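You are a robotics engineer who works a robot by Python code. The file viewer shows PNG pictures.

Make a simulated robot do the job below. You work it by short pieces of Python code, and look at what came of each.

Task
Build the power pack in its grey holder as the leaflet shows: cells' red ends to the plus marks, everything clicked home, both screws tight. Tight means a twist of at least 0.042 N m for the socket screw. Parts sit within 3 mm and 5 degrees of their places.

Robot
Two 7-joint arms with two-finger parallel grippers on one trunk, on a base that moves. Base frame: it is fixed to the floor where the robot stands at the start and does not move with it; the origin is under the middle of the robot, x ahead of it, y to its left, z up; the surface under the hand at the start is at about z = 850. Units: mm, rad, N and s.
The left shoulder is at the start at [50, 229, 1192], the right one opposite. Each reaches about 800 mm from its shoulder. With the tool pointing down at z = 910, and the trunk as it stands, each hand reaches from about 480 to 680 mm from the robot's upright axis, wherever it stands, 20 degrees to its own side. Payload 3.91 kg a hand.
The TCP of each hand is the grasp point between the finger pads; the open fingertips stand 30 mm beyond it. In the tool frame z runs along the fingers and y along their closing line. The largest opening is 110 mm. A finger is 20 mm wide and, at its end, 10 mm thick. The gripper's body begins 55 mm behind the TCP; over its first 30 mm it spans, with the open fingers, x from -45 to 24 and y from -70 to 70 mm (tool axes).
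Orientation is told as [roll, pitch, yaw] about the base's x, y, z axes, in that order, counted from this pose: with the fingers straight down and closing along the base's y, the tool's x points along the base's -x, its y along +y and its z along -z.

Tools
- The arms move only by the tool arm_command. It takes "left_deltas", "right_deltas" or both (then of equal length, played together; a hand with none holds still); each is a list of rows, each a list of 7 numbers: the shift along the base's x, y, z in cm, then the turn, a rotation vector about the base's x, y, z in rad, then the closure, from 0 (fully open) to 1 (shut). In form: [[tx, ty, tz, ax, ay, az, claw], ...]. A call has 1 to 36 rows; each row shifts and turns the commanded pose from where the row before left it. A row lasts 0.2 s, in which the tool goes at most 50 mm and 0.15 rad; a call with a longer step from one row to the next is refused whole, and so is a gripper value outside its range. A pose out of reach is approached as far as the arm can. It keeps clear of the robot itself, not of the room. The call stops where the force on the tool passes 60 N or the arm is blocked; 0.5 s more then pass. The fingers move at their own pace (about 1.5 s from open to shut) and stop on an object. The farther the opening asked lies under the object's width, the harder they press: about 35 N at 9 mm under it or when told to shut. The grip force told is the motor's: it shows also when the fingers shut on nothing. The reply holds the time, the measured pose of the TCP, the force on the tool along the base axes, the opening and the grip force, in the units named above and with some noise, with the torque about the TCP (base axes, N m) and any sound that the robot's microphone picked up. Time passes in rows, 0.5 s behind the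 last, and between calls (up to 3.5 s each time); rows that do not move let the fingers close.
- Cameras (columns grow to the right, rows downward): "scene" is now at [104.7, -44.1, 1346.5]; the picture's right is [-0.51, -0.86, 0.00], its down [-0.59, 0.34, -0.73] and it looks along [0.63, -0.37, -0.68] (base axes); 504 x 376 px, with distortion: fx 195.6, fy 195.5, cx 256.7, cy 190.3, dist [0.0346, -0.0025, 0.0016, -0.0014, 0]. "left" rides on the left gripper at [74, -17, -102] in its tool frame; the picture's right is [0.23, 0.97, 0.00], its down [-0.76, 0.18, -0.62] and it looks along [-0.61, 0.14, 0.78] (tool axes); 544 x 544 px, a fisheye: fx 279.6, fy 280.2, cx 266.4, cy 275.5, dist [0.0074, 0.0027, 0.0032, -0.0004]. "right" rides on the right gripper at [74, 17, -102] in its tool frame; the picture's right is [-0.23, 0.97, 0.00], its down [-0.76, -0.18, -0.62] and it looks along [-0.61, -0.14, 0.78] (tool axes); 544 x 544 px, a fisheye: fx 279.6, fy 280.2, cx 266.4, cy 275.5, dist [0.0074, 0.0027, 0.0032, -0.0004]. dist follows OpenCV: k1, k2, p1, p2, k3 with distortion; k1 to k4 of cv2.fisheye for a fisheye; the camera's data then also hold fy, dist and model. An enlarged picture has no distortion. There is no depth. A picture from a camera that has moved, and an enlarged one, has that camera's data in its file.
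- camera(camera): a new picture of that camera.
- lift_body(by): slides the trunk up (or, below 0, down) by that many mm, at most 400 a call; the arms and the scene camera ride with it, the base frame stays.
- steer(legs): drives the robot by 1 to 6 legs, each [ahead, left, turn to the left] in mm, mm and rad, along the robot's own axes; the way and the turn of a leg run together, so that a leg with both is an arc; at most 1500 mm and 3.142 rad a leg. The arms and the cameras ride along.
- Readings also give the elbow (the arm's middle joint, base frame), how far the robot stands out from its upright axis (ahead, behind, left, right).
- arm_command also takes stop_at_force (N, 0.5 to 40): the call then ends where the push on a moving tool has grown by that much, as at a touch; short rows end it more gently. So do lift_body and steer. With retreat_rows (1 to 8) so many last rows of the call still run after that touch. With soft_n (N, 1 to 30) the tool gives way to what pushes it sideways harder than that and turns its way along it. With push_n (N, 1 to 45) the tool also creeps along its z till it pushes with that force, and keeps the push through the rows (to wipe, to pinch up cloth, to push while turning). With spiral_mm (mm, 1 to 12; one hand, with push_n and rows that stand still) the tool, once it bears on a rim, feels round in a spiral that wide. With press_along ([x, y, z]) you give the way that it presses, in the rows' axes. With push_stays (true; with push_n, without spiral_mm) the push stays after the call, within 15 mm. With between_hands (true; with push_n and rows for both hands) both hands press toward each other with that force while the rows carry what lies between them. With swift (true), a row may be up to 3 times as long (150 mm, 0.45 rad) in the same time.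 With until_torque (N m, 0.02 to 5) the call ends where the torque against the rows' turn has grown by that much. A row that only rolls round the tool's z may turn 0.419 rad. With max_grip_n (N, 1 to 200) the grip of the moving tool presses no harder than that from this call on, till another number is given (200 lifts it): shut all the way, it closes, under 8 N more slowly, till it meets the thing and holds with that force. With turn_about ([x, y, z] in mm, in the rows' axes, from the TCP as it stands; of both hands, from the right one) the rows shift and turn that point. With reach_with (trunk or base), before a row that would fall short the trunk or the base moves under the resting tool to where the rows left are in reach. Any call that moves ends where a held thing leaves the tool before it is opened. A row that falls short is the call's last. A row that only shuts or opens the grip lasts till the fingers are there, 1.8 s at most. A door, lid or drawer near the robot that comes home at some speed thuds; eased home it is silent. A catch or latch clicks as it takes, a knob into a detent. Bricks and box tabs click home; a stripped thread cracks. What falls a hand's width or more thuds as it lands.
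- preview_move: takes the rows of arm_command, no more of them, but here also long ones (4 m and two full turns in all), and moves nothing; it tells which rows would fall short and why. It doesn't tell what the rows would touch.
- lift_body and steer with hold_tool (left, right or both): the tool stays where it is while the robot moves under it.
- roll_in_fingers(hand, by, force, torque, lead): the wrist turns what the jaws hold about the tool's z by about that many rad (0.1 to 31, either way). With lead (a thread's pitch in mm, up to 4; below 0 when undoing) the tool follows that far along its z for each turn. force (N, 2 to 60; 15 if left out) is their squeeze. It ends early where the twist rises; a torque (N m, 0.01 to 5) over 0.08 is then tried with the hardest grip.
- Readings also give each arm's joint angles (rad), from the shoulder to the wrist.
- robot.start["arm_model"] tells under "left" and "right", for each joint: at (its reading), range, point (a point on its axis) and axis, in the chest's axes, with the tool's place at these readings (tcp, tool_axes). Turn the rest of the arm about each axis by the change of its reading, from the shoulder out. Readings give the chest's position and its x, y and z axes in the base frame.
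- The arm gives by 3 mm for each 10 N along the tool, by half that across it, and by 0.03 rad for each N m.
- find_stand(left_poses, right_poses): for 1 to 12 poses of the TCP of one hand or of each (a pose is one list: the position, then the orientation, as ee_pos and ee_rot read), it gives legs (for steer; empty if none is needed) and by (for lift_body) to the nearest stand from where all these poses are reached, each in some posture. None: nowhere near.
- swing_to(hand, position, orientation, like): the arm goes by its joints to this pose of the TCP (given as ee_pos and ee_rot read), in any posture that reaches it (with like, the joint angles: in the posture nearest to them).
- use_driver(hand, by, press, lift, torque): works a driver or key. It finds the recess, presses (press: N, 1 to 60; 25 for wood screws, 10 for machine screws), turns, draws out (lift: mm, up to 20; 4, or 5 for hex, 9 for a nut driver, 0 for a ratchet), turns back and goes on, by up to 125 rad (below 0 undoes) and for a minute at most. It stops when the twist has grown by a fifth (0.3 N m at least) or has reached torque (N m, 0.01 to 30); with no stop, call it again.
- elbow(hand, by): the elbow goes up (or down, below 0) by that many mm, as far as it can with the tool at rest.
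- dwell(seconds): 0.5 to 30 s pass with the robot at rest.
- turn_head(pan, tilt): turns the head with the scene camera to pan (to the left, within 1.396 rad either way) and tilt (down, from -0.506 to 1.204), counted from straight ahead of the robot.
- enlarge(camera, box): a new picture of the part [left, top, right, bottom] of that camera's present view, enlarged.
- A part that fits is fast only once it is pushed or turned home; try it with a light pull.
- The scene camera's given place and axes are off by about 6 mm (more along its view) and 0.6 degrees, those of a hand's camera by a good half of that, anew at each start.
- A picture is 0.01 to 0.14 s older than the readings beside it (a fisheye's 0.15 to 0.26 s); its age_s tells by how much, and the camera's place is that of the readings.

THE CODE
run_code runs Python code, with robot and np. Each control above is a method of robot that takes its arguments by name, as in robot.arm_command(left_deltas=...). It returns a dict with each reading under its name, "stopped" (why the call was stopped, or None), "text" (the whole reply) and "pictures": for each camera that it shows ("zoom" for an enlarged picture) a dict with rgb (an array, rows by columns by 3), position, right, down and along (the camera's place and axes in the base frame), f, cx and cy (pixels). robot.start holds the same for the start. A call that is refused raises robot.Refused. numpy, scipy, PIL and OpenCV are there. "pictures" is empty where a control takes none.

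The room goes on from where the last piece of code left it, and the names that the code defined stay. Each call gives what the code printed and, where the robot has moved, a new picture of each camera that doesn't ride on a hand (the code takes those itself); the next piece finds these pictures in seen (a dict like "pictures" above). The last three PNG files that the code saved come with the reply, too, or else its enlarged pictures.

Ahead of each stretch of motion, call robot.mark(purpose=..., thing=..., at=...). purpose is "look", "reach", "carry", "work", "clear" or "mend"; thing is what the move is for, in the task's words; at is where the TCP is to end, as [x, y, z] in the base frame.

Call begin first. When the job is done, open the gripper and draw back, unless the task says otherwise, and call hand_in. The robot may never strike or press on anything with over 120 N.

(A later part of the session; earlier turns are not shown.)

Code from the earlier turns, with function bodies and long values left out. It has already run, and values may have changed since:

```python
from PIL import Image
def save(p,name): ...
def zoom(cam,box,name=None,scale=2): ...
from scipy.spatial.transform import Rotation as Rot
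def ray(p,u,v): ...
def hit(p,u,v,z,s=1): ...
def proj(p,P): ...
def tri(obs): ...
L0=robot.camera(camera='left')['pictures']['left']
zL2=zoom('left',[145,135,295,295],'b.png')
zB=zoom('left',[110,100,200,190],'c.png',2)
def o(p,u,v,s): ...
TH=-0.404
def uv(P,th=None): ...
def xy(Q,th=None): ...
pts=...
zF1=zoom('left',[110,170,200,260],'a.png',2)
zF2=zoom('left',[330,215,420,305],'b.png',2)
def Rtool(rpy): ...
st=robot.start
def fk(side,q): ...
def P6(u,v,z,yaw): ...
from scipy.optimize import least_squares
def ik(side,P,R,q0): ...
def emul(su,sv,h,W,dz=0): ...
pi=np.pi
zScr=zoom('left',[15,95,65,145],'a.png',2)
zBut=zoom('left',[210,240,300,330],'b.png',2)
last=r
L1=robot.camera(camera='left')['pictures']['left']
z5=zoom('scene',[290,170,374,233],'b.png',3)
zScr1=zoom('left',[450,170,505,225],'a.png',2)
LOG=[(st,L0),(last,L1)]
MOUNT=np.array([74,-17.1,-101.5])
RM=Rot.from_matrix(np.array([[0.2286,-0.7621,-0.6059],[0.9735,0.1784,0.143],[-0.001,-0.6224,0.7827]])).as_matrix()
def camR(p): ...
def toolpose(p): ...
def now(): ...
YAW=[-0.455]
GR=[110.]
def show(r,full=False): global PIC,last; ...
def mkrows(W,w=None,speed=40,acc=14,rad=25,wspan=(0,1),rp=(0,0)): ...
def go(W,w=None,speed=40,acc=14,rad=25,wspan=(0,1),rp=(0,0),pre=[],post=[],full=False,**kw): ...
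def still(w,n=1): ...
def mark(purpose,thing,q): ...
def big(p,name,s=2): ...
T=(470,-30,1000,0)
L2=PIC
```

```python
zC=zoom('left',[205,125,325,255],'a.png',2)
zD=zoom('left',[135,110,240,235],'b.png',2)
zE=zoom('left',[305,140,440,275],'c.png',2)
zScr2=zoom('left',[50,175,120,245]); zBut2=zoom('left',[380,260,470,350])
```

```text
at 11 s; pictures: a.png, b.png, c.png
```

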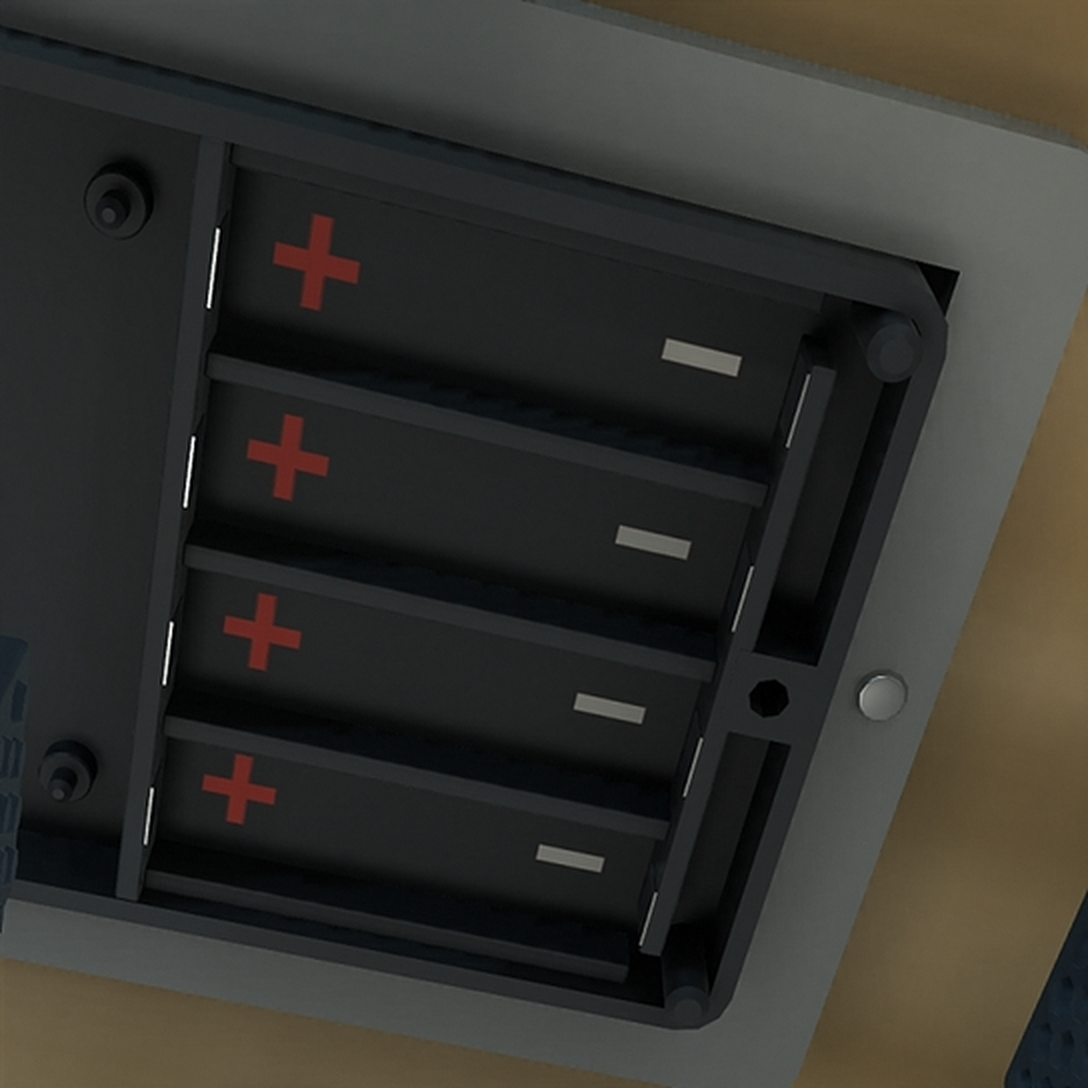

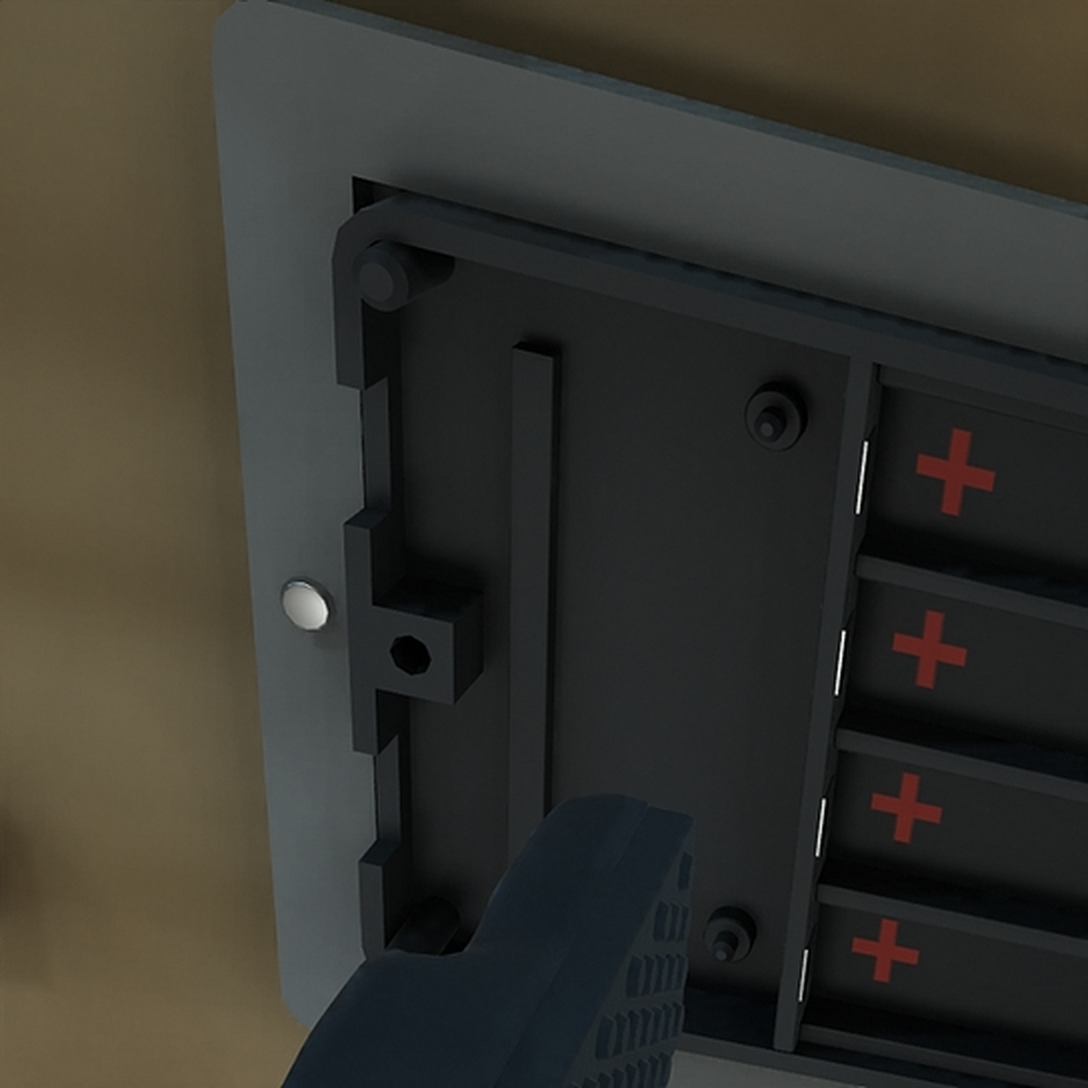

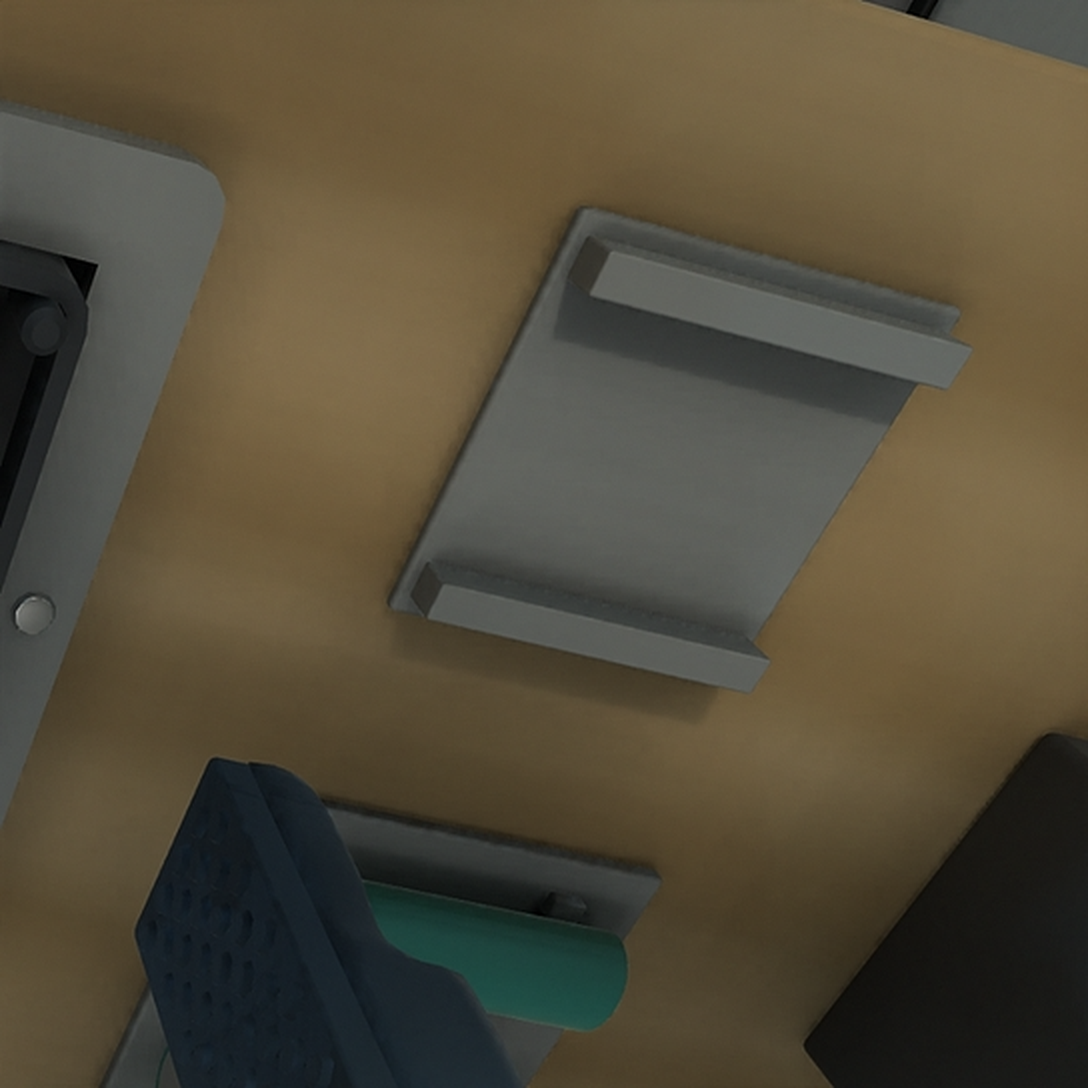

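```python
big(zScr2,'a.png');big(zBut2,'b.png')
```

```text
at 11 s; pictures: a.png, b.png
```

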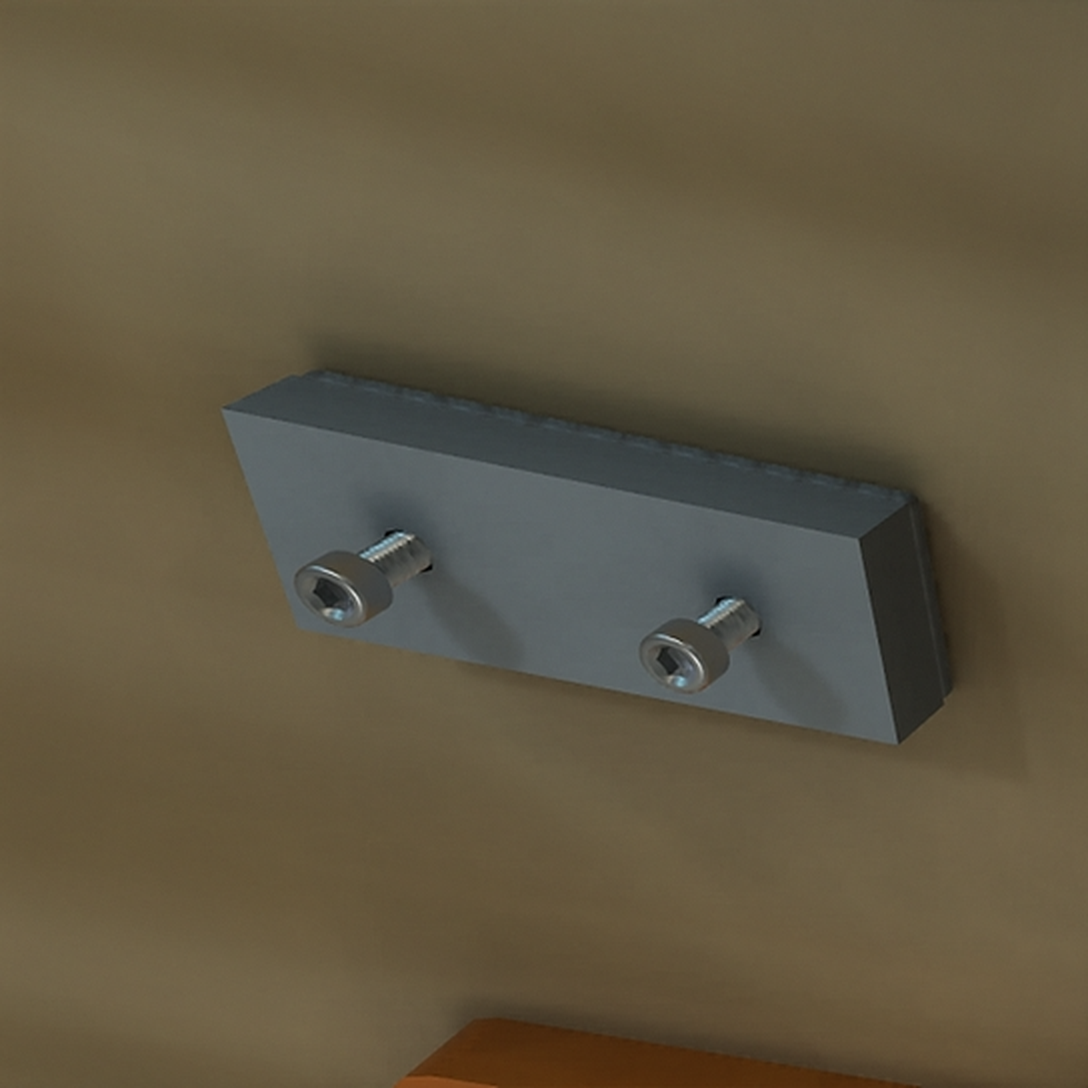

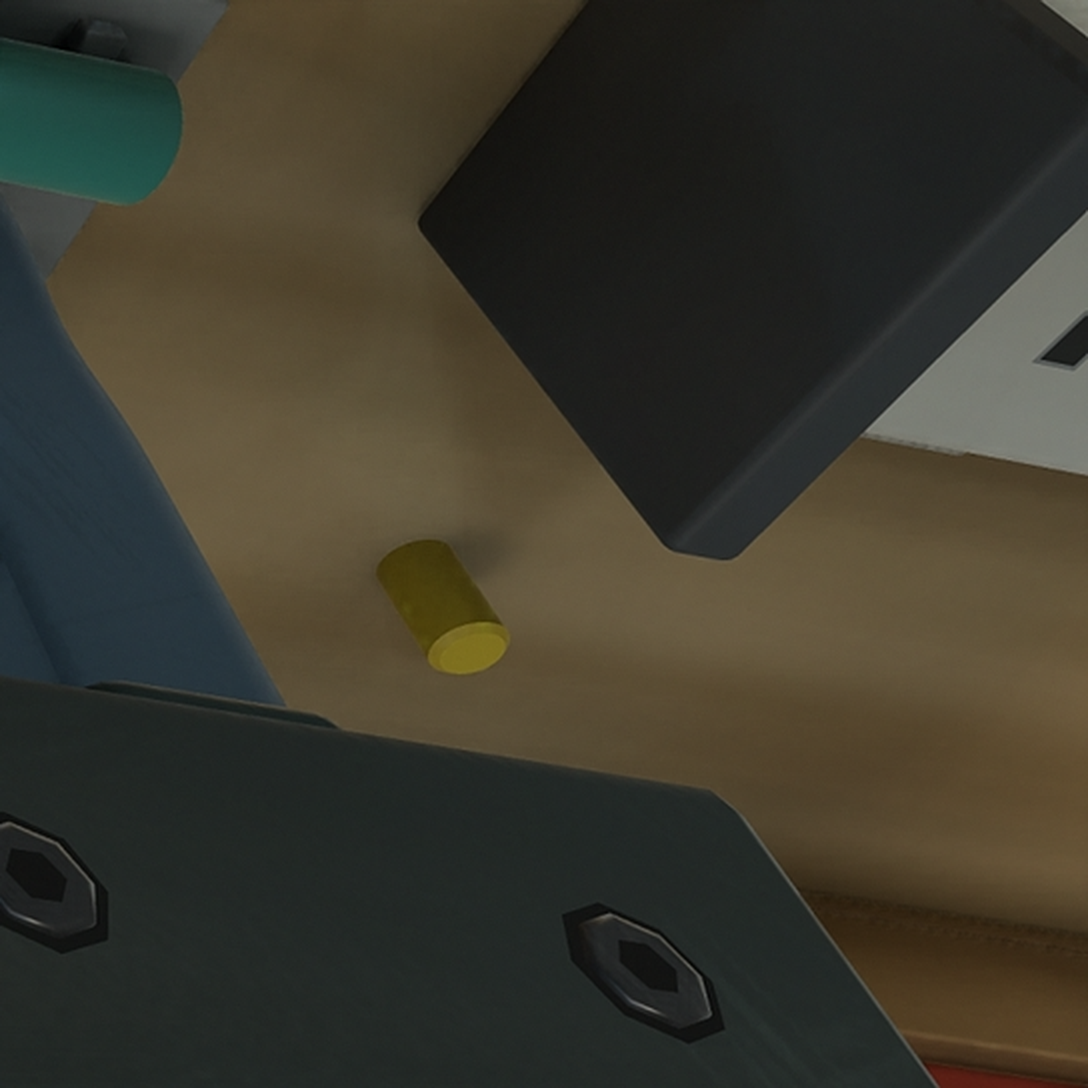

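```python
OBS={}
def add(p,**k):
    for n,(u,v) in k.items(): OBS.setdefault(n,[]).append(o(p,u,v,2))
for k,(a,b) in pts.items(): add(b[0],**{k:(b[1],b[2])})
add(zB,m2=(647,589),m3=(595,716),cP2=(232,340),cP3=(189,488),cM2=(687,652),cM3=(632,779))
add(zC,holeL=(769,698),p1=(316,262),p2=(288,457),p3=(262,632),p4=(239,789),m1=(701,357),m2=(653,542),m3=(609,708),m4=(570,858),postLn=(893,354),postLf=(686,1004),pinN=(108,214),pinF=(60,792),
 cP1=(213,268),cP2=(189,471),cP3=(168,653),cP4=(149,816),cM1=(798,410),cM2=(742,599),cM3=(693,767),cM4=(649,918),rivL=(882,697),pockLn=(960,271))
add(zD,holeR=(410,655),postRn=(377,279),rivR=(305,606),pockRn=(352,176),railN=(533,353))
add(zScr,s1=(631,670),s2=(354,501),k1=(308,342),k2=(815,660),k3=(808,812),k4=(324,521))
add(zScr1,s1=(640,580),s2=(389,629),k1=(253,541),k2=(716,447),k3=(648,612),k4=(205,698))
add(zScr2,s1=(672,664),s2=(329,596),k1=(222,408),k2=(859,539),k3=(897,745),k4=(297,627))
add(zBut,but=(525,579));add(zBut2,but=(470,651))
add(zL2,g1=(673,120),g2=(656,144),g3=(889,286),g4=(873,310),g5=(554,313),g6=(540,335),g7=(765,458),g8=(751,479))
add(zE,g1=(611,251),g2=(589,295),g3=(972,347),g4=(947,389),g5=(443,584),g6=(427,619),g7=(770,660),g8=(751,693))
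FING=[(o(zF1,724,365,2),1,-55),(o(zF1,726,692,2),-1,-55),(o(zF2,381,279,2),1,55),(o(zF2,235,562,2),-1,55),(o(zD,694,814,2),1,-37.9),(o(zE,211,756,2),1,37.9),(o(zE,134,934,2),-1,37.9)]
CAL=np.zeros(6)
def cor(p,c=None):
    c=CAL if c is None else c
    Rc=camR(p); Rt=Rc@RM.T; q=dict(p); q['position']=np.array(p['position'])+Rt@c[:3]; R2=Rc@Rot.from_rotvec(c[3:]/1000).as_matrix()
    q['right'],q['down'],q['along']=R2.T; return q
def calib(wf=1.0,verbose=True):
    global CAL,PT
    names=[n for n in OBS if len(OBS[n])>1]
    def f(c,out=None):
        res=[];cache={}
        def C(p):
            if id(p) not in cache: cache[id(p)]=cor(p,c[:6])
            return cache[id(p)]
        for n in names:
            ob=[(C(p),u,v) for p,u,v in OBS[n]]; X,e=tri(ob)
            if out is not None: out[n]=(X,e)
            for p,u,v in ob:
                d=X-p['position'];L=np.linalg.norm(d); res+=list((d/L-ray(p,u,v))*L/(0.06+L*0.0004))
        for (p,u,v),sx,y in FING:
            P,R=toolpose(p); q=C(p); d=P+R@np.array([sx*c[6],y+np.sign(y)*c[7],30])-q['position'];L=np.linalg.norm(d); e=(d/L-ray(q,u,v))*L; res+=list(e/0.2*wf)
            if out is not None and verbose: print('fing',sx,y,R.T@e)
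        res+=list(c[:3]/4)+list(c[3:6]/6)+[(c[6]-9.7)/.5,c[7]/.5]
        return np.array(res)
    s=least_squares(f,np.r_[CAL,9.6,0],loss='soft_l1'); CAL=s.x[:6]; out={}; f(s.x,out); PT={n:uv(X) for n,(X,e) in out.items()}
    print('cal',s.x,'sd',np.sqrt(np.diag(np.linalg.inv(s.jac.T@s.jac))),'rms',np.sqrt(np.mean(s.fun**2)))
    if verbose:
        for n,(X,e) in out.items(): print(n,uv(X),e)
calib()
```

```text
fing 1 -55 [0.12 0.04 0.07]
fing -1 -55 [ 0.05 -0.03  0.02]
fing 1 55 [-0.09  0.04 -0.06]
fing -1 55 [-0.16 -0.28  0.06]
fing 1 -37.9 [-0.01  0.17  0.02]
fing 1 37.9 [-0.    0.35 -0.15]
fing -1 37.9 [0.07 0.01 0.04]
cal [  0.2   -2.28  -4.47 -15.1   10.89   3.    10.     1.78] sd [0.69 0.46 1.47 0.72 1.79 0.27 0.14 0.55] rms 0.9583306625697006
holeL [492.76   2.7  876.21] [0.13, 0.13]
holeR [ 492.96 -120.38  874.58] [0.3, 0.3]
p1 [460.41 -58.84 861.68] [0.08, 0.08]
p2 [482.1  -58.59 862.75] [0.04, 0.04]
p3 [503.9  -58.46 863.23] [0.08, 0.08]
p4 [525.4  -58.28 863.98] [0.11, 0.11]
m1 [460.07 -14.25 862.98] [0.01, 0.01]
m4 [525.15 -13.9  864.78] [0.04, 0.04]
postLn [450.81   3.3  879.43] [0.05, 0.05]
postLf [533.58   3.45 881.84] [0.01, 0.01]
postRn [ 451.5  -122.56  876.45] [0.19, 0.19]
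pinN [459.03 -81.12 867.91] [0.18, 0.18]
pinF [526.59 -79.91 871.62] [0.35, 0.35]
cP1 [460.56 -69.03 873.01] [0.05, 0.05]
cP4 [525.33 -68.33 875.76] [0.15, 0.15]
cM1 [460.09  -3.92 874.91] [0.2, 0.2]
cM4 [524.95  -3.66 876.97] [0.06, 0.06]
rivL [492.31  17.94 869.29] [0.11, 0.11]
rivR [ 493.04 -135.57  866.11] [0.46, 0.46]
pockLn [444.03  10.56 866.85] [0.22, 0.22]
pockRn [ 445.13 -129.43  862.21] [0.2, 0.2]
railN [ 458.49 -109.52  861.9 ] [0.43, 0.43]
m2 [481.88 -14.08 863.53] [0.01, 0.01]
m3 [503.69 -13.99 863.77] [0.05, 0.05]
cP2 [482.21 -68.83 873.97] [0.06, 0.06]
cP3 [503.81 -68.57 874.91] [0.12, 0.12]
cM2 [481.85  -3.9  875.53] [0.06, 0.06]
cM3 [503.42  -3.8  876.34] [0.05, 0.05]
s1 [ 543.58 -201.95  876.17] [0.69, 0.06, 0.72]
s2 [ 543.9  -234.    875.21] [0.81, 0.05, 0.81]
k1 [ 532.32 -247.81  862.86] [0.71, 0.19, 0.88]
k2 [ 531.8  -187.97  864.28] [0.58, 0.25, 0.81]
k3 [ 555.7  -187.93  864.74] [0.76, 0.11, 0.69]
k4 [ 556.2  -247.65  863.29] [0.81, 0.15, 0.69]
but [605.44 230.75 882.92] [0.53, 0.53]
g1 [426.82  76.57 867.41] [0.32, 0.32]
g2 [432.35  76.12 868.45] [0.35, 0.35]
g3 [426.19 130.59 869.58] [0.39, 0.39]
g4 [431.95 130.71 870.01] [0.54, 0.54]
g5 [473.87  76.21 868.96] [0.1, 0.1]
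g6 [479.29  76.04 869.9 ] [0.18, 0.18]
g7 [473.05 130.53 870.61] [0.05, 0.05]
g8 [478.65 130.61 871.16] [0.22, 0.22]
at 11 s; pictures: none, as the robot has not moved
```

```python
LEVEL=[['p1','p2','p3','p4','m1','m2','m3','m4'],['holeL','holeR'],['postLn','postLf','postRn','postRf'],['pinN','pinF'],['cP1','cP2','cP3','cP4','cM1','cM2','cM3','cM4'],['pockLn','pockRn'],['rivL','rivR'],['k1','k2','k3','k4'],['g%d'%i for i in range(1,9)],['s1','s2']]
def key(p): return tuple(np.round(p['position'],0))
ADJ={}
def cor(p,c=None,adj=None):
    c=CAL if c is None else c; adj=ADJ if adj is None else adj
    Rc=camR(p); Rt=Rc@RM.T; q=dict(p); q['position']=np.array(p['position'])+Rt@c[:3]; R2=Rc@Rot.from_rotvec(c[3:6]/1000).as_matrix()
    q['f']=p['f']*(1+c[6]/1000)
    if 'fy' in p: q['fy']=p['fy']*(1+c[6]/1000)
    a=adj.get(key(p))
    if a is not None: q['position']=q['position']+a[:3]; R2=Rot.from_rotvec(a[3:]/1000).as_matrix()@R2
    q['right'],q['down'],q['along']=R2.T; return q
def calib(free={},sf=0.01,wf=1.0,verbose=1,wl=1):
    global CAL,PT,ADJ
    names=[n for n in OBS if len(OBS[n])>1]; ks=list(free)
    def f(c,out=None):
        res=[];cache={};adj={k:c[9+6*i:15+6*i] for i,k in enumerate(ks)};XX={}
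        def C(p):
            if id(p) not in cache: cache[id(p)]=cor(p,c[:7],adj)
            return cache[id(p)]
        for n in names:
            ob=[(C(p),u,v) for p,u,v in OBS[n]]; X,e=tri(ob);XX[n]=X
            if out is not None: out[n]=(X,e)
            for p,u,v in ob:
                d=X-p['position'];L=np.linalg.norm(d); res+=list((d/L-ray(p,u,v))*L/(0.04+L*0.0003))
        for g in LEVEL:
            z=np.array([XX[n][2] for n in g if n in XX])
            if len(z)>1: res+=list((z-z.mean())/0.3*wl)
        for (p,u,v),sx,y in FING:
            P,R=toolpose(p); q=cor(p,c[:7],{}); d=P+R@np.array([sx*c[7],y+np.sign(y)*c[8],30])-q['position'];L=np.linalg.norm(d); e=(d/L-ray(q,u,v))*L; res+=list(e/0.15*wf)
            if out is not None and verbose>1: print('fing',sx,y,R.T@e)
        res+=list(c[:3]/4)+list(c[3:6]/6)+[c[6]/sf,(c[7]-9.7)/.5,c[8]/.4]
        for k in ks: res+=list(adj[k]/np.array(free[k]))
        return np.array(res)
    s=least_squares(f,np.r_[np.zeros(7),9.6,0,np.zeros(6*len(ks))],loss='soft_l1',x_scale='jac'); CAL=s.x[:7]; out={}; f(s.x,out); PT={n:uv(X) for n,(X,e) in out.items()}
    ADJ={k:s.x[9+6*i:15+6*i] for i,k in enumerate(ks)}
    print('cal',s.x[:9],'sd',np.sqrt(np.diag(np.linalg.inv(s.jac.T@s.jac)))[:9],'ss',np.sum(s.fun**2).round(1),len(s.fun))
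    for k in ks: print('  adj',uv(k),ADJ[k])
    if verbose:
        for n,(X,e) in out.items():
            if verbose>1 or n in('holeL','holeR','p1','m4','cP1','cM1','s1','k1','k2','g1','but'): print(n,uv(X),e)
K0=key(L0);K1=key(L1);K2=key(L2)
calib();calib(sf=20);calib({K0:[10,10,.3,.3,.3,20]});calib({K0:[10,10,.3,.3,.3,20]},sf=20);calib({K0:[10,10,2,4,4,20],K1:[2,2,2,4,4,4]})
```

```text
cal [  0.29  -1.88  -4.76 -14.18   8.43   3.1    0.    10.03   1.85] sd [0.52 0.34 1.12 0.55 1.26 0.21 0.01 0.11 0.42] ss 1079.0 347
holeL [492.16   2.21 877.55] [0.15, 0.15]
holeR [ 491.49 -119.75  877.79] [0.28, 0.28]
p1 [459.69 -58.98 863.71] [0.12, 0.12]
m4 [524.36 -14.4  866.29] [0.02, 0.02]
cP1 [459.78 -69.06 875.14] [0.09, 0.09]
cM1 [459.61  -4.33 876.3 ] [0.17, 0.17]
s1 [ 543.48 -202.93  876.2 ] [0.82, 0.09, 0.88]
k1 [ 532.07 -248.82  863.07] [0.85, 0.19, 1.0]
k2 [ 531.72 -188.93  864.26] [0.76, 0.26, 0.94]
but [605.51 229.96 882.91] [0.64, 0.64]
g1 [426.67  76.02 868.22] [0.27, 0.27]
cal [  1.22  -1.66  -6.21 -12.04   6.11   2.94  15.14  10.     1.66] sd [0.57 0.32 1.16 0.76 1.32 0.2  3.88 0.11 0.4 ] ss 1038.0 347
holeL [493.76   2.63 874.48] [0.14, 0.14]
holeR [ 492.79 -120.12  875.1 ] [0.3, 0.3]
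p1 [460.91 -58.95 860.89] [0.06, 0.06]
m4 [526.36 -14.07 862.67] [0.05, 0.05]
cP1 [460.9  -69.09 872.55] [0.04, 0.04]
cM1 [460.86  -3.97 873.64] [0.24, 0.24]
s1 [ 545.37 -204.23  872.92] [0.96, 0.11, 1.03]
k1 [ 533.7  -250.37  860.12] [1.02, 0.11, 1.11]
k2 [ 533.62 -190.11  860.83] [0.89, 0.19, 1.03]
but [608.25 231.06 878.48] [0.41, 0.41]
g1 [427.83  76.57 865.96] [0.43, 0.43]
cal [  0.36  -1.77  -4.48 -15.35   7.77   2.92   0.    10.02   1.78] sd [0.52 0.33 1.12 0.59 1.28 0.2  0.01 0.11 0.42] ss 909.8 353
  adj [ 342.76   60.62 1228.  ] [-1.5  -3.92 -0.    0.02 -0.01 10.18]
holeL [492.56   2.26 877.16] [0.21, 0.21]
holeR [ 491.96 -119.92  877.13] [0.23, 0.23]
p1 [460.06 -58.98 863.26] [0.06, 0.06]
m4 [524.82 -14.37 865.87] [0.08, 0.08]
cP1 [460.13 -69.07 874.71] [0.03, 0.03]
cM1 [459.96  -4.28 875.91] [0.24, 0.24]
s1 [ 543.92 -203.15  875.79] [0.77, 0.09, 0.83]
k1 [ 532.49 -249.05  862.69] [0.8, 0.16, 0.93]
k2 [ 532.18 -189.13  863.81] [0.71, 0.24, 0.89]
but [606.1  230.21 882.61] [0.72, 0.72]
g1 [425.82  72.55 874.43] [0.0, 0.0]
cal [  2.33  -1.48  -7.56 -11.6    3.84   2.65  27.67  10.     1.59] sd [0.55 0.3  1.1  0.72 1.21 0.2  3.47 0.1  0.37] ss 813.7 353
  adj [ 342.76   60.62 1228.  ] [-2.4  -5.07 -0.   -0.   -0.    5.42]
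holeL [495.24   2.96 872.06] [0.22, 0.22]
holeR [ 494.14 -120.62  872.66] [0.24, 0.24]
p1 [462.08 -58.95 858.61] [0.07, 0.07]
m4 [528.26 -13.81 859.74] [0.03, 0.03]
cP1 [461.97 -69.15 870.47] [0.08, 0.08]
cM1 [462.02  -3.68 871.57] [0.37, 0.37]
s1 [ 547.11 -205.42  870.35] [1.0, 0.11, 1.07]
k1 [ 535.21 -251.76  857.82] [1.09, 0.05, 1.11]
k2 [ 535.39 -191.2   858.09] [0.94, 0.14, 1.03]
but [610.79 232.08 875.08] [0.33, 0.33]
g1 [426.79  71.53 874.62] [0.03, 0.03]
cal [-3.83 -1.96 -1.36 -3.28 15.65 -4.26  0.    9.54  0.27] sd [0.74 0.33 1.04 2.19 2.19 1.23 0.01 0.15 0.41] ss 606.0 359
  adj [ 342.76   60.62 1228.  ] [-1.63 -5.35 -0.1   2.09 -0.33  7.03]
  adj [ 337.9  -538.53 1228.  ] [16.53 16.66 -2.62 -1.65  1.32  0.23]
holeL [493.8    3.06 871.74] [0.17, 0.17]
holeR [ 494.51 -119.62  872.12] [0.17, 0.17]
p1 [461.66 -58.81 858.4 ] [0.03, 0.03]
m4 [526.17 -13.34 860.2 ] [0.05, 0.05]
cP1 [462.03 -68.94 869.73] [0.01, 0.01]
cM1 [461.14  -3.85 870.84] [0.22, 0.22]
s1 [ 540.25 -194.11  882.75] [0.1, 0.03, 0.1]
k1 [ 529.57 -238.34  870.44] [0.53, 0.14, 0.58]
k2 [ 528.67 -180.76  871.42] [0.08, 0.11, 0.19]
but [604.33 232.06 876.45] [0.4, 0.4]
g1 [425.74  71.79 871.96] [0.03, 0.03]
at 11 s; pictures: none, as the robot has not moved
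```

```python
for n in 'L0 zL1 zL2 zA zB zF1 zScr zBut L1 zBd zScr1 L2 zC zD zE zScr2'.split():
    p=globals()[n]; print(n,p['position'],np.array(p['along']).round(4).tolist(),p['f'],p['cx'],p['cy'])
```

```text
L0 [ 338.6  -78.6 1227.6] [0.6059, 0.1426, -0.7827] 279.6 266.4 275.5
zL1 [ 338.6  -78.6 1227.6] [0.6059, 0.1426, -0.7827] 535.2 650.6 673.0
zL2 [ 338.6  -78.6 1227.6] [0.6059, 0.1426, -0.7827] 822.2 434.9 482.8
zA [ 338.5  -78.6 1227.6] [0.6059, 0.1426, -0.7827] 790.4 884.3 893.7
zB [ 338.5  -78.6 1227.6] [0.6059, 0.1426, -0.7827] 1087.2 806.3 892.5
zF1 [ 338.5  -78.6 1227.6] [0.6059, 0.1426, -0.7827] 1304.6 859.4 597.9
zScr [ 338.5  -78.6 1227.6] [0.6059, 0.1426, -0.7827] 920.3 1425.2 1067.6
zBut [ 338.5  -78.6 1227.6] [0.6059, 0.1426, -0.7827] 1651.2 341.8 213.6
L1 [  99.3 -627.6 1227.7] [0.5038, -0.3654, -0.7827] 279.6 266.4 275.5
zBd [  99.3 -627.6 1227.7] [0.5038, -0.3654, -0.7827] 1444.3 482.6 780.7
zScr1 [  99.3 -627.6 1227.7] [0.5038, -0.3654, -0.7827] 1255.0 -974.9 740.5
L2 [ 345.1 -199.4 1103.9] [0.6142, -0.1062, -0.782] 279.6 266.4 275.5
zC [ 345.1 -199.4 1103.9] [0.6142, -0.1062, -0.782] 1024.3 277.7 618.9
zD [ 345.1 -199.4 1103.9] [0.6142, -0.1062, -0.782] 931.1 586.5 679.4
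zE [ 345.1 -199.4 1103.9] [0.6142, -0.1062, -0.782] 843.8 -117.4 530.1
zScr2 [ 345.1 -199.4 1103.9] [0.6142, -0.1062, -0.782] 1216.4 1247.2 633.8
at 11 s; pictures: none, as the robot has not moved
```

```python
KEYS=[]
def key(p):
    for k in KEYS:
        if np.linalg.norm(np.array(k)-p['position'])<0.35: return k
    KEYS.append(tuple(p['position'])); return KEYS[-1]
K0=key(L0);K1=key(L1);K2=key(L2)
calib({K0:[10,10,.3,.3,.3,20]},verbose=2);calib({K0:[10,10,.3,.3,.3,20]},sf=20);calib({K0:[10,10,2,4,4,20],K1:[2,2,2,4,4,4],K2:[.1,.1,.1,4,4,.1]})
```

```text
fing 1 -55 [-0.18 -0.09 -0.11]
fing -1 -55 [-0.19  0.04 -0.1 ]
fing 1 55 [0.2  0.08 0.05]
fing -1 55 [ 0.04 -0.01  0.03]
fing 1 -37.9 [-0.23  0.11 -0.09]
fing 1 37.9 [ 0.12 -0.01  0.06]
fing -1 37.9 [ 0.12 -0.1   0.12]
cal [-1.34  0.97 -3.23 -6.54 -6.05  5.58  0.    9.86  1.  ] sd [0.68 0.41 1.05 3.31 2.2  0.67 0.01 0.12 0.37] ss 180.4 353
  adj [ 342.24   60.83 1227.6 ] [1.23 2.8  0.64 1.19 0.04 6.77]
holeL [495.33   2.54 869.44] [0.09, 0.09]
holeR [ 494.36 -122.84  869.49] [0.05, 0.05]
p1 [461.45 -59.84 856.58] [0.05, 0.05]
p2 [483.69 -59.87 857.05] [0.13, 0.13]
p3 [506.13 -60.07 856.85] [0.12, 0.12]
p4 [528.38 -60.2  856.92] [0.1, 0.1]
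m1 [461.62 -14.56 856.97] [0.03, 0.03]
m4 [528.46 -14.87 857.28] [0.03, 0.03]
postLn [452.43   3.59 873.49] [0.07, 0.07]
postLf [537.37   2.99 874.29] [0.01, 0.01]
postRn [ 451.52 -123.7   873.75] [0.07, 0.07]
pinN [459.8  -82.3  863.45] [0.0, 0.0]
pinF [529.56 -82.28 864.73] [0.09, 0.09]
cP1 [461.53 -70.02 868.29] [0.08, 0.08]
cP4 [528.3  -70.32 869.  ] [0.07, 0.07]
cM1 [461.81  -3.89 868.89] [0.13, 0.13]
cM4 [528.39  -4.25 869.61] [0.08, 0.08]
rivL [495.01  17.98 862.15] [0.03, 0.03]
rivR [ 494.29 -138.46  861.01] [0.05, 0.05]
pockLn [445.54  10.86 860.72] [0.09, 0.09]
pockRn [ 444.84 -130.54  860.02] [0.08, 0.08]
railN [ 458.85 -111.04  858.16] [0.16, 0.16]
m2 [483.95 -14.6  857.06] [0.04, 0.04]
m3 [506.35 -14.74 856.78] [0.01, 0.01]
cP2 [483.74 -70.14 868.62] [0.11, 0.11]
cP3 [506.   -70.22 868.86] [0.08, 0.08]
cM2 [484.08  -4.08 869.08] [0.02, 0.02]
cM3 [506.22  -4.18 869.44] [0.05, 0.05]
s1 [ 545.79 -207.12  871.02] [0.17, 0.01, 0.17]
s2 [ 545.49 -239.49  870.95] [0.18, 0.06, 0.18]
k1 [ 533.38 -253.32  859.02] [0.2, 0.05, 0.18]
k2 [ 533.99 -192.89  858.77] [0.23, 0.07, 0.24]
k3 [ 558.24 -193.07  859.06] [0.17, 0.02, 0.18]
k4 [ 557.54 -253.38  859.26] [0.2, 0.14, 0.06]
but [614.3  235.73 870.38] [0.06, 0.06]
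g1 [428.69  78.16 860.3 ] [0.05, 0.05]
g2 [434.33  77.68 861.28] [0.01, 0.01]
g3 [428.62 133.23 861.52] [0.15, 0.15]
g4 [434.5  133.33 861.86] [0.01, 0.01]
g5 [476.75  77.5  861.12] [0.19, 0.19]
g6 [482.31  77.31 861.99] [0.1, 0.1]
g7 [476.51 132.96 861.83] [0.42, 0.42]
g8 [482.26 133.03 862.29] [0.24, 0.24]
cal [  0.6    0.44  -3.81 -14.47  -5.25   3.71   9.84   9.89   1.02] sd [0.89 0.46 1.11 3.64 2.31 0.8  3.12 0.12 0.39] ss 168.8 353
  adj [ 342.24   60.83 1227.6 ] [-0.69  2.46  1.46  0.34 -0.08  7.91]
holeL [497.07   3.04 868.04] [0.09, 0.09]
holeR [ 496.16 -122.79  868.23] [0.04, 0.04]
p1 [463.14 -59.64 855.11] [0.06, 0.06]
m4 [530.75 -14.28 855.56] [0.01, 0.01]
cP1 [463.04 -69.87 867.11] [0.1, 0.1]
cM1 [463.28  -3.55 867.59] [0.15, 0.15]
s1 [ 548.22 -207.49  869.48] [0.17, 0.03, 0.19]
k1 [ 535.91 -253.82  857.42] [0.15, 0.04, 0.16]
k2 [ 536.51 -193.22  857.  ] [0.24, 0.07, 0.23]
but [617.16 238.26 868.72] [0.16, 0.16]
g1 [429.98  78.71 858.81] [0.0, 0.0]
cal [-2.54  0.96 -4.01  2.26 -3.87  3.49  0.    9.8   1.05] sd [0.72 0.58 1.09 3.74 3.28 1.38 0.01 0.1  0.38] ss 87.8 365
  adj [ 342.24   60.83 1227.6 ] [2.31 2.16 0.91 2.57 2.69 6.13]
  adj [ 338.02 -538.04 1227.7 ] [ 1.81  0.1   1.41 -0.5  -2.55  3.26]
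  adj [ 395.7   -47.69 1103.9 ] [-0.   -0.   -0.   -3.88  2.29 -0.  ]
holeL [494.26   1.43 868.81] [0.1, 0.1]
holeR [ 493.67 -124.13  869.44] [0.01, 0.01]
p1 [460.44 -61.2  856.47] [0.02, 0.02]
m4 [527.34 -15.97 856.44] [0.02, 0.02]
cP1 [460.64 -71.33 868.29] [0.05, 0.05]
cM1 [460.74  -5.11 868.57] [0.13, 0.13]
s1 [ 543.41 -205.89  874.4 ] [0.07, 0.04, 0.02]
k1 [ 531.29 -251.99  862.51] [0.08, 0.08, 0.09]
k2 [ 531.5  -191.84  862.42] [0.1, 0.07, 0.04]
but [612.83 235.27 867.2 ] [0.07, 0.07]
g1 [427.31  76.93 859.7 ] [0.01, 0.01]
at 11 s; pictures: none, as the robot has not moved
```

```python
def H(p,u,v,z,s=2): return uv(hit(cor(p),u,v,z,s))
cells=[[(433,490),(392,560),(660,635),(622,697)],[(355,606),(317,668),(578,738),(541,798)],[(288,715),(254,773),(505,838),(473,893)],[(234,820),(201,874),(441,933),(412,983)]]
for c in cells:
    Q=np.array([H(zL2,*a,861.5) for a in c]); print(Q.mean(0),Q[:2].mean(0),Q[2:].mean(0))
print(H(zL2,421,427,852.5),H(zL2,706,611,852.5),H(zL2,175,851,852.5))
Q=np.array([H(zL2,*a,861.5) for a in cells[0]]).mean(0)
T=(Q[0]+2,Q[1],925,0)
mark('reach','first cell',T); go([T],full=True); L3=PIC; big(L3,'left.png')
zc=zoom('left',[175,150,375,350],'a.png'); zh=zoom('left',[10,70,170,230],'b.png')
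```

```text
[537.33 105.15 861.5 ] [537.45  73.6  861.5 ] [537.21 136.7  861.5 ]
[575.24 103.35 861.5 ] [575.13  71.6  861.5 ] [575.35 135.09 861.5 ]
[613.61 103.13 861.5 ] [613.3   71.21 861.5 ] [613.91 135.05 861.5 ]
[652.57 104.39 861.5 ] [652.07  72.78 861.5 ] [653.06 136.01 861.5 ]
[518.95  64.44 852.5 ] [518.88 143.51 852.5 ] [667.65  63.96 852.5 ]
t 12.6 uvz [540.93 105.15 923.96] read [539.55 106.03 923.9 ] rp [0.0002, -0.0008] yaw -0.0024 F [-0.1, 0.4, 0.4] T [-0.01, 0.03, 0.01] w 75.8 0.0 stop: None
    ["left joints allow a turn about the tool's z of: [3.316, -2.618]"]
    q [1.459, 1.944, -1.756, 1.792, 1.546, -1.281, 0.302] elbow [ 261.47  174.21 1199.5 ] chest [-62.4, -319.7, 1194.0]
at 13 s; pictures: scene, left.png, a.png, b.png
```

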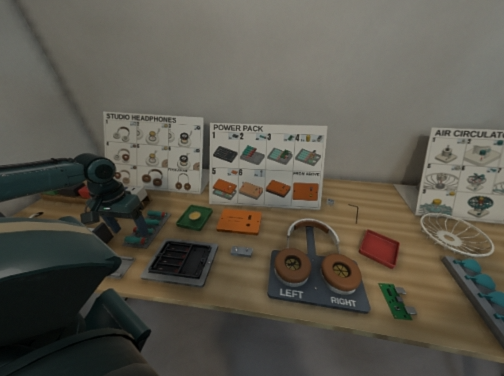

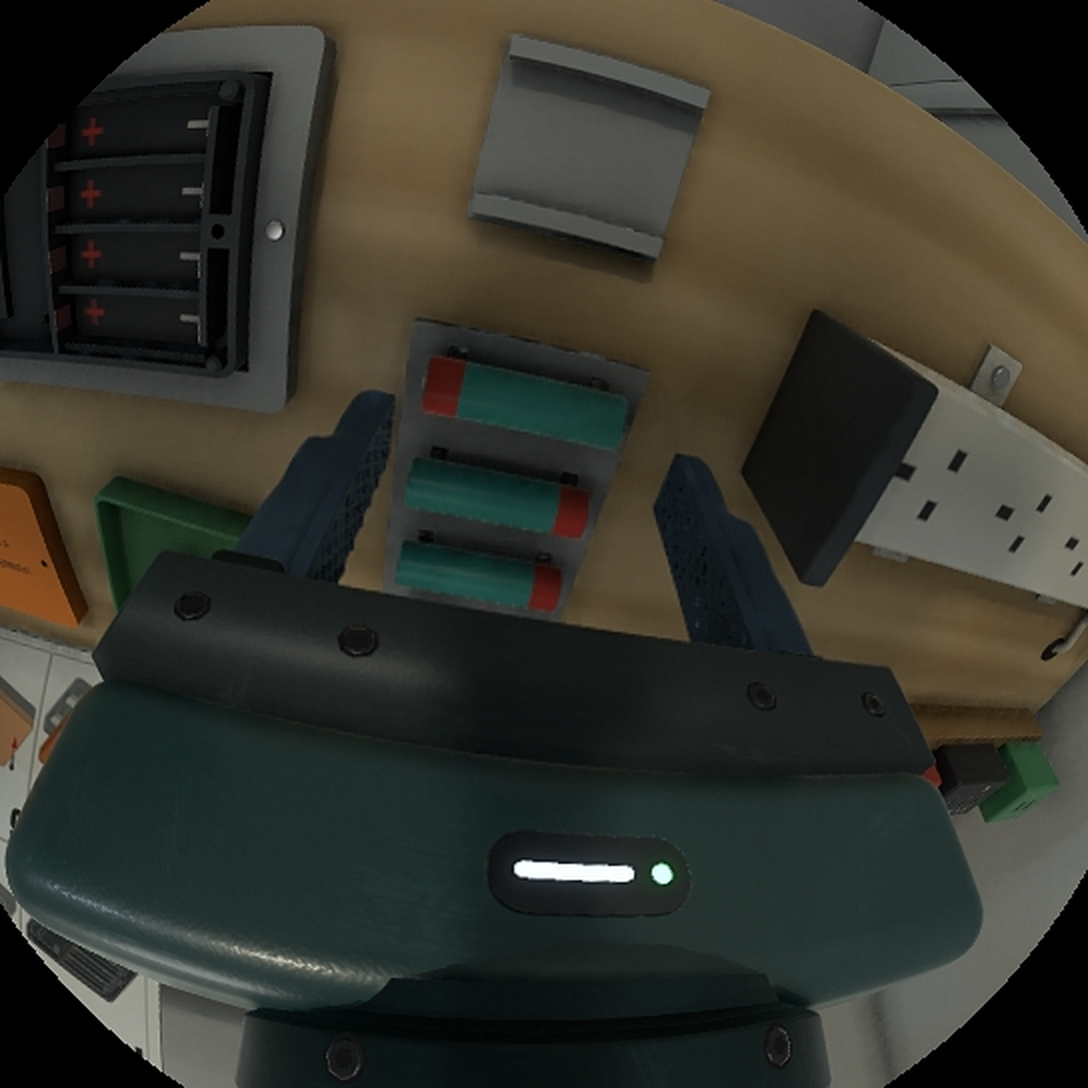

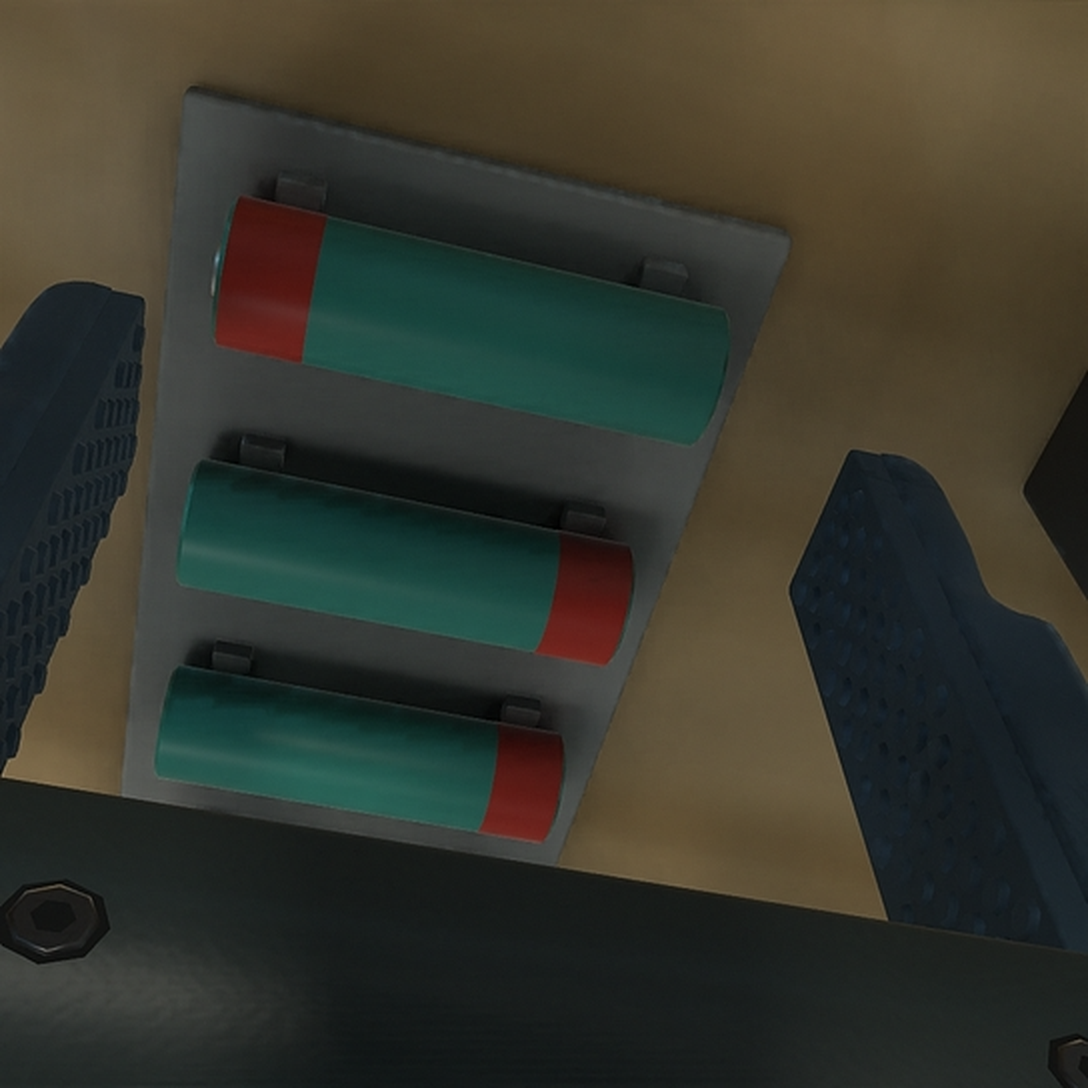

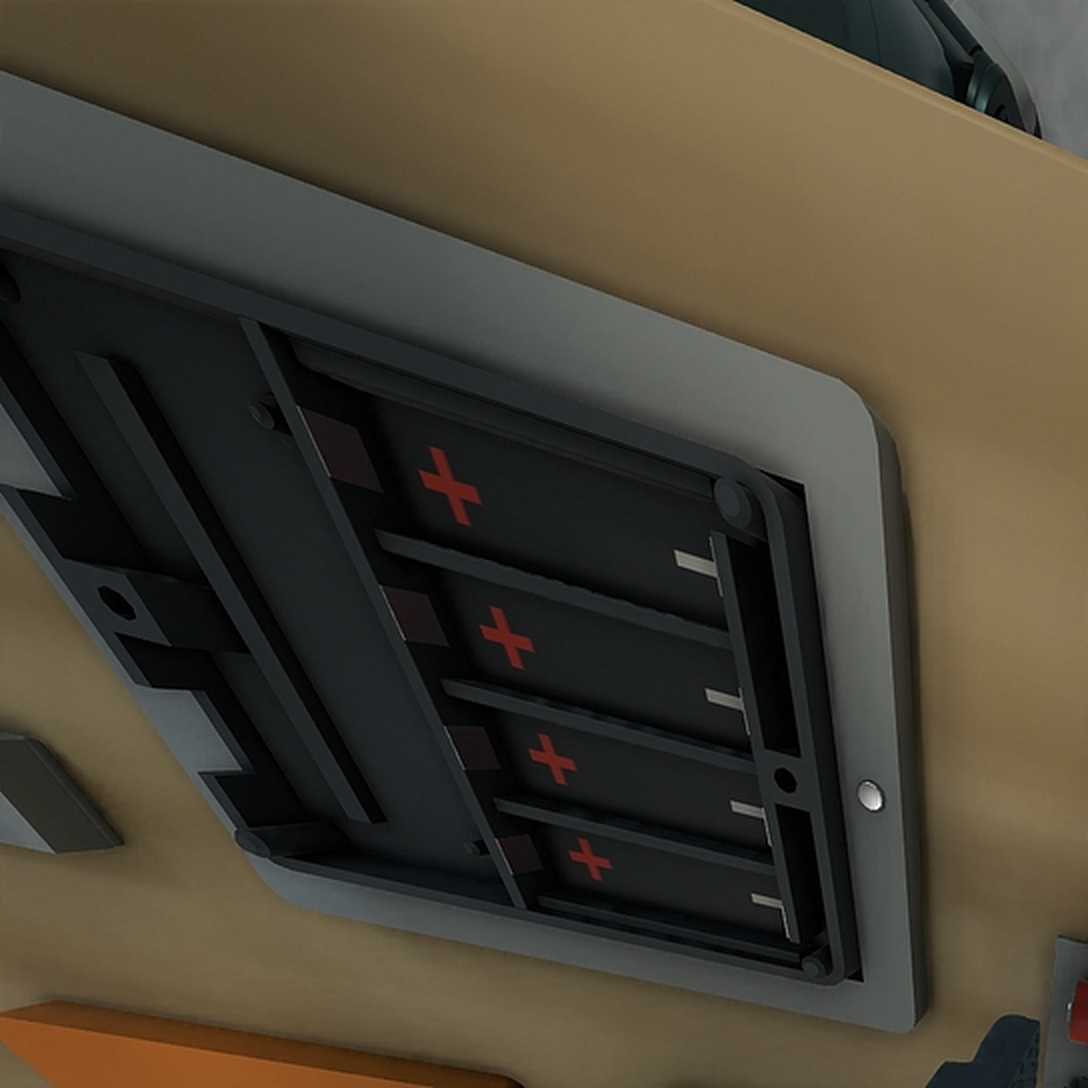

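```python
add(zh,p1=(450,486),p2=(507,638),p3=(552,759),p4=(589,859),holeL=(784,780),holeR=(117,602),postLn=(728,497),postLf=(811,964),rivL=(870,796),pockLn=(804,484),pinN=(257,410),pinF=(469,848),postRf=(244,840))
zg=zoom('left',[225,5,365,145],'a.png')
K3=key(L3)
sm=[.7,.7,.7,2,2,2]
FREE={K0:[10,10,2,4,4,20],K1:sm,K2:sm,K3:sm}
calib(FREE)
def fitcell(views,x0,R=None):
    # views: (pic,[(near,far) at -v end, (near,far) at +v end])
    def f(x):
        r=x[5] if R is None else R
        c=xy(x[:3]);a=xy([-np.sin(x[3]),np.cos(x[3]),0]);res=[]
        for p,pp in views:
            q=cor(p)
            for i,(u,v) in enumerate(pp):
                d=ray(*o(q,u,v,2));n=np.cross(d,a);n/=np.linalg.norm(n);w=q['position']-c
                res.append(abs(w@n)-r)
                t=np.linalg.lstsq(np.stack([d,-a],1),-w,rcond=None)[0]; res.append((t[1]-(-1 if i<2 else 1)*x[4]/2)*.5)
        return res+[(x[5]-9.1)*.01]
    s=least_squares(f,x0); print(s.x,s.fun); return s.x
cc=[[(238,196),(215,344),(727,311),(695,446)],[(201,459),(177,583),(630,547),(608,666)],[(177,666),(156,776),(562,733),(546,843)]]
CE=[]
for i in range(3): CE.append(fitcell([(zL2,cells[i]),(zc,cc[i])],[537+38*i,104,861,0,64,9])); fitcell([(zc,cc[i])],[537+38*i,104,861,0,64,9],9.2)
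```

```text
cal [-2.68  0.97 -4.07  3.31 -3.84  4.21  0.    9.8   1.04] sd [0.64 0.4  1.05 2.65 2.24 1.24 0.01 0.1  0.38] ss 129.1 414
  adj [ 342.24   60.83 1227.6 ] [ 3.13  1.53  0.55  2.27  0.49 -1.08]
  adj [ 338.02 -538.04 1227.7 ] [ 0.35 -0.05  0.3   0.27 -2.32 -0.48]
  adj [ 395.7   -47.69 1103.9 ] [ 0.04 -0.6  -0.49 -5.    0.37 -7.28]
  adj [ 466.81   88.2  1025.4 ] [-0.44  0.69  0.06  1.88  1.22  0.48]
holeL [495.23   0.1  868.9 ] [0.15, 0.16, 0.16]
holeR [ 493.95 -125.61  868.6 ] [0.05, 0.04, 0.03]
p1 [461.06 -62.24 856.  ] [0.0, 0.03, 0.02]
m4 [528.35 -17.5  856.03] [0.02, 0.02]
cP1 [461.15 -72.35 867.88] [0.05, 0.05]
cM1 [461.77  -6.12 868.13] [0.13, 0.13]
s1 [ 542.86 -207.58  874.09] [0.06, 0.02, 0.04]
k1 [ 530.43 -253.6   862.2 ] [0.06, 0.01, 0.07]
k2 [ 531.06 -193.43  862.1 ] [0.09, 0.03, 0.06]
but [615.97 233.34 866.76] [0.09, 0.09]
g1 [428.99  76.24 859.15] [0.01, 0.01]
[539.51 103.64 860.66  -0.01  64.     9.23] [ 0.38  0.23  0.35  0.18  0.04 -0.14 -0.27 -0.25 -0.05 -0.21 -0.   -0.2
 -0.37  0.14 -0.08  0.24  0.  ]
[540.35 103.78 858.86  -0.01  65.51   9.1 ] [ 0.1  -0.01  0.09  0.01 -0.1  -0.06 -0.1   0.06  0.  ]
[575.16 101.45 864.56  -0.01  62.99   8.96] [ 0.12 -0.03 -0.18 -0.22  0.37 -0.04  0.03 -0.26 -0.26  0.18  0.05  0.06
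 -0.23  0.06  0.09  0.24 -0.  ]
[579.15 102.16 858.68  -0.01  65.32   9.1 ] [-0.02  0.07 -0.02 -0.07  0.02 -0.09  0.02  0.09  0.  ]
[614.61 101.22 862.31  -0.01  63.77   8.87] [-0.1  -0.12 -0.29 -0.15 -0.39 -0.16 -0.02 -0.24 -0.05  0.13  0.14  0.14
  0.53  0.07  0.18  0.33 -0.  ]
[616.57 101.7  860.    -0.01  64.76   9.1 ] [-0.15  0.02 -0.17 -0.02  0.14 -0.11  0.16  0.11  0.  ]
at 13 s; pictures: a.png
```

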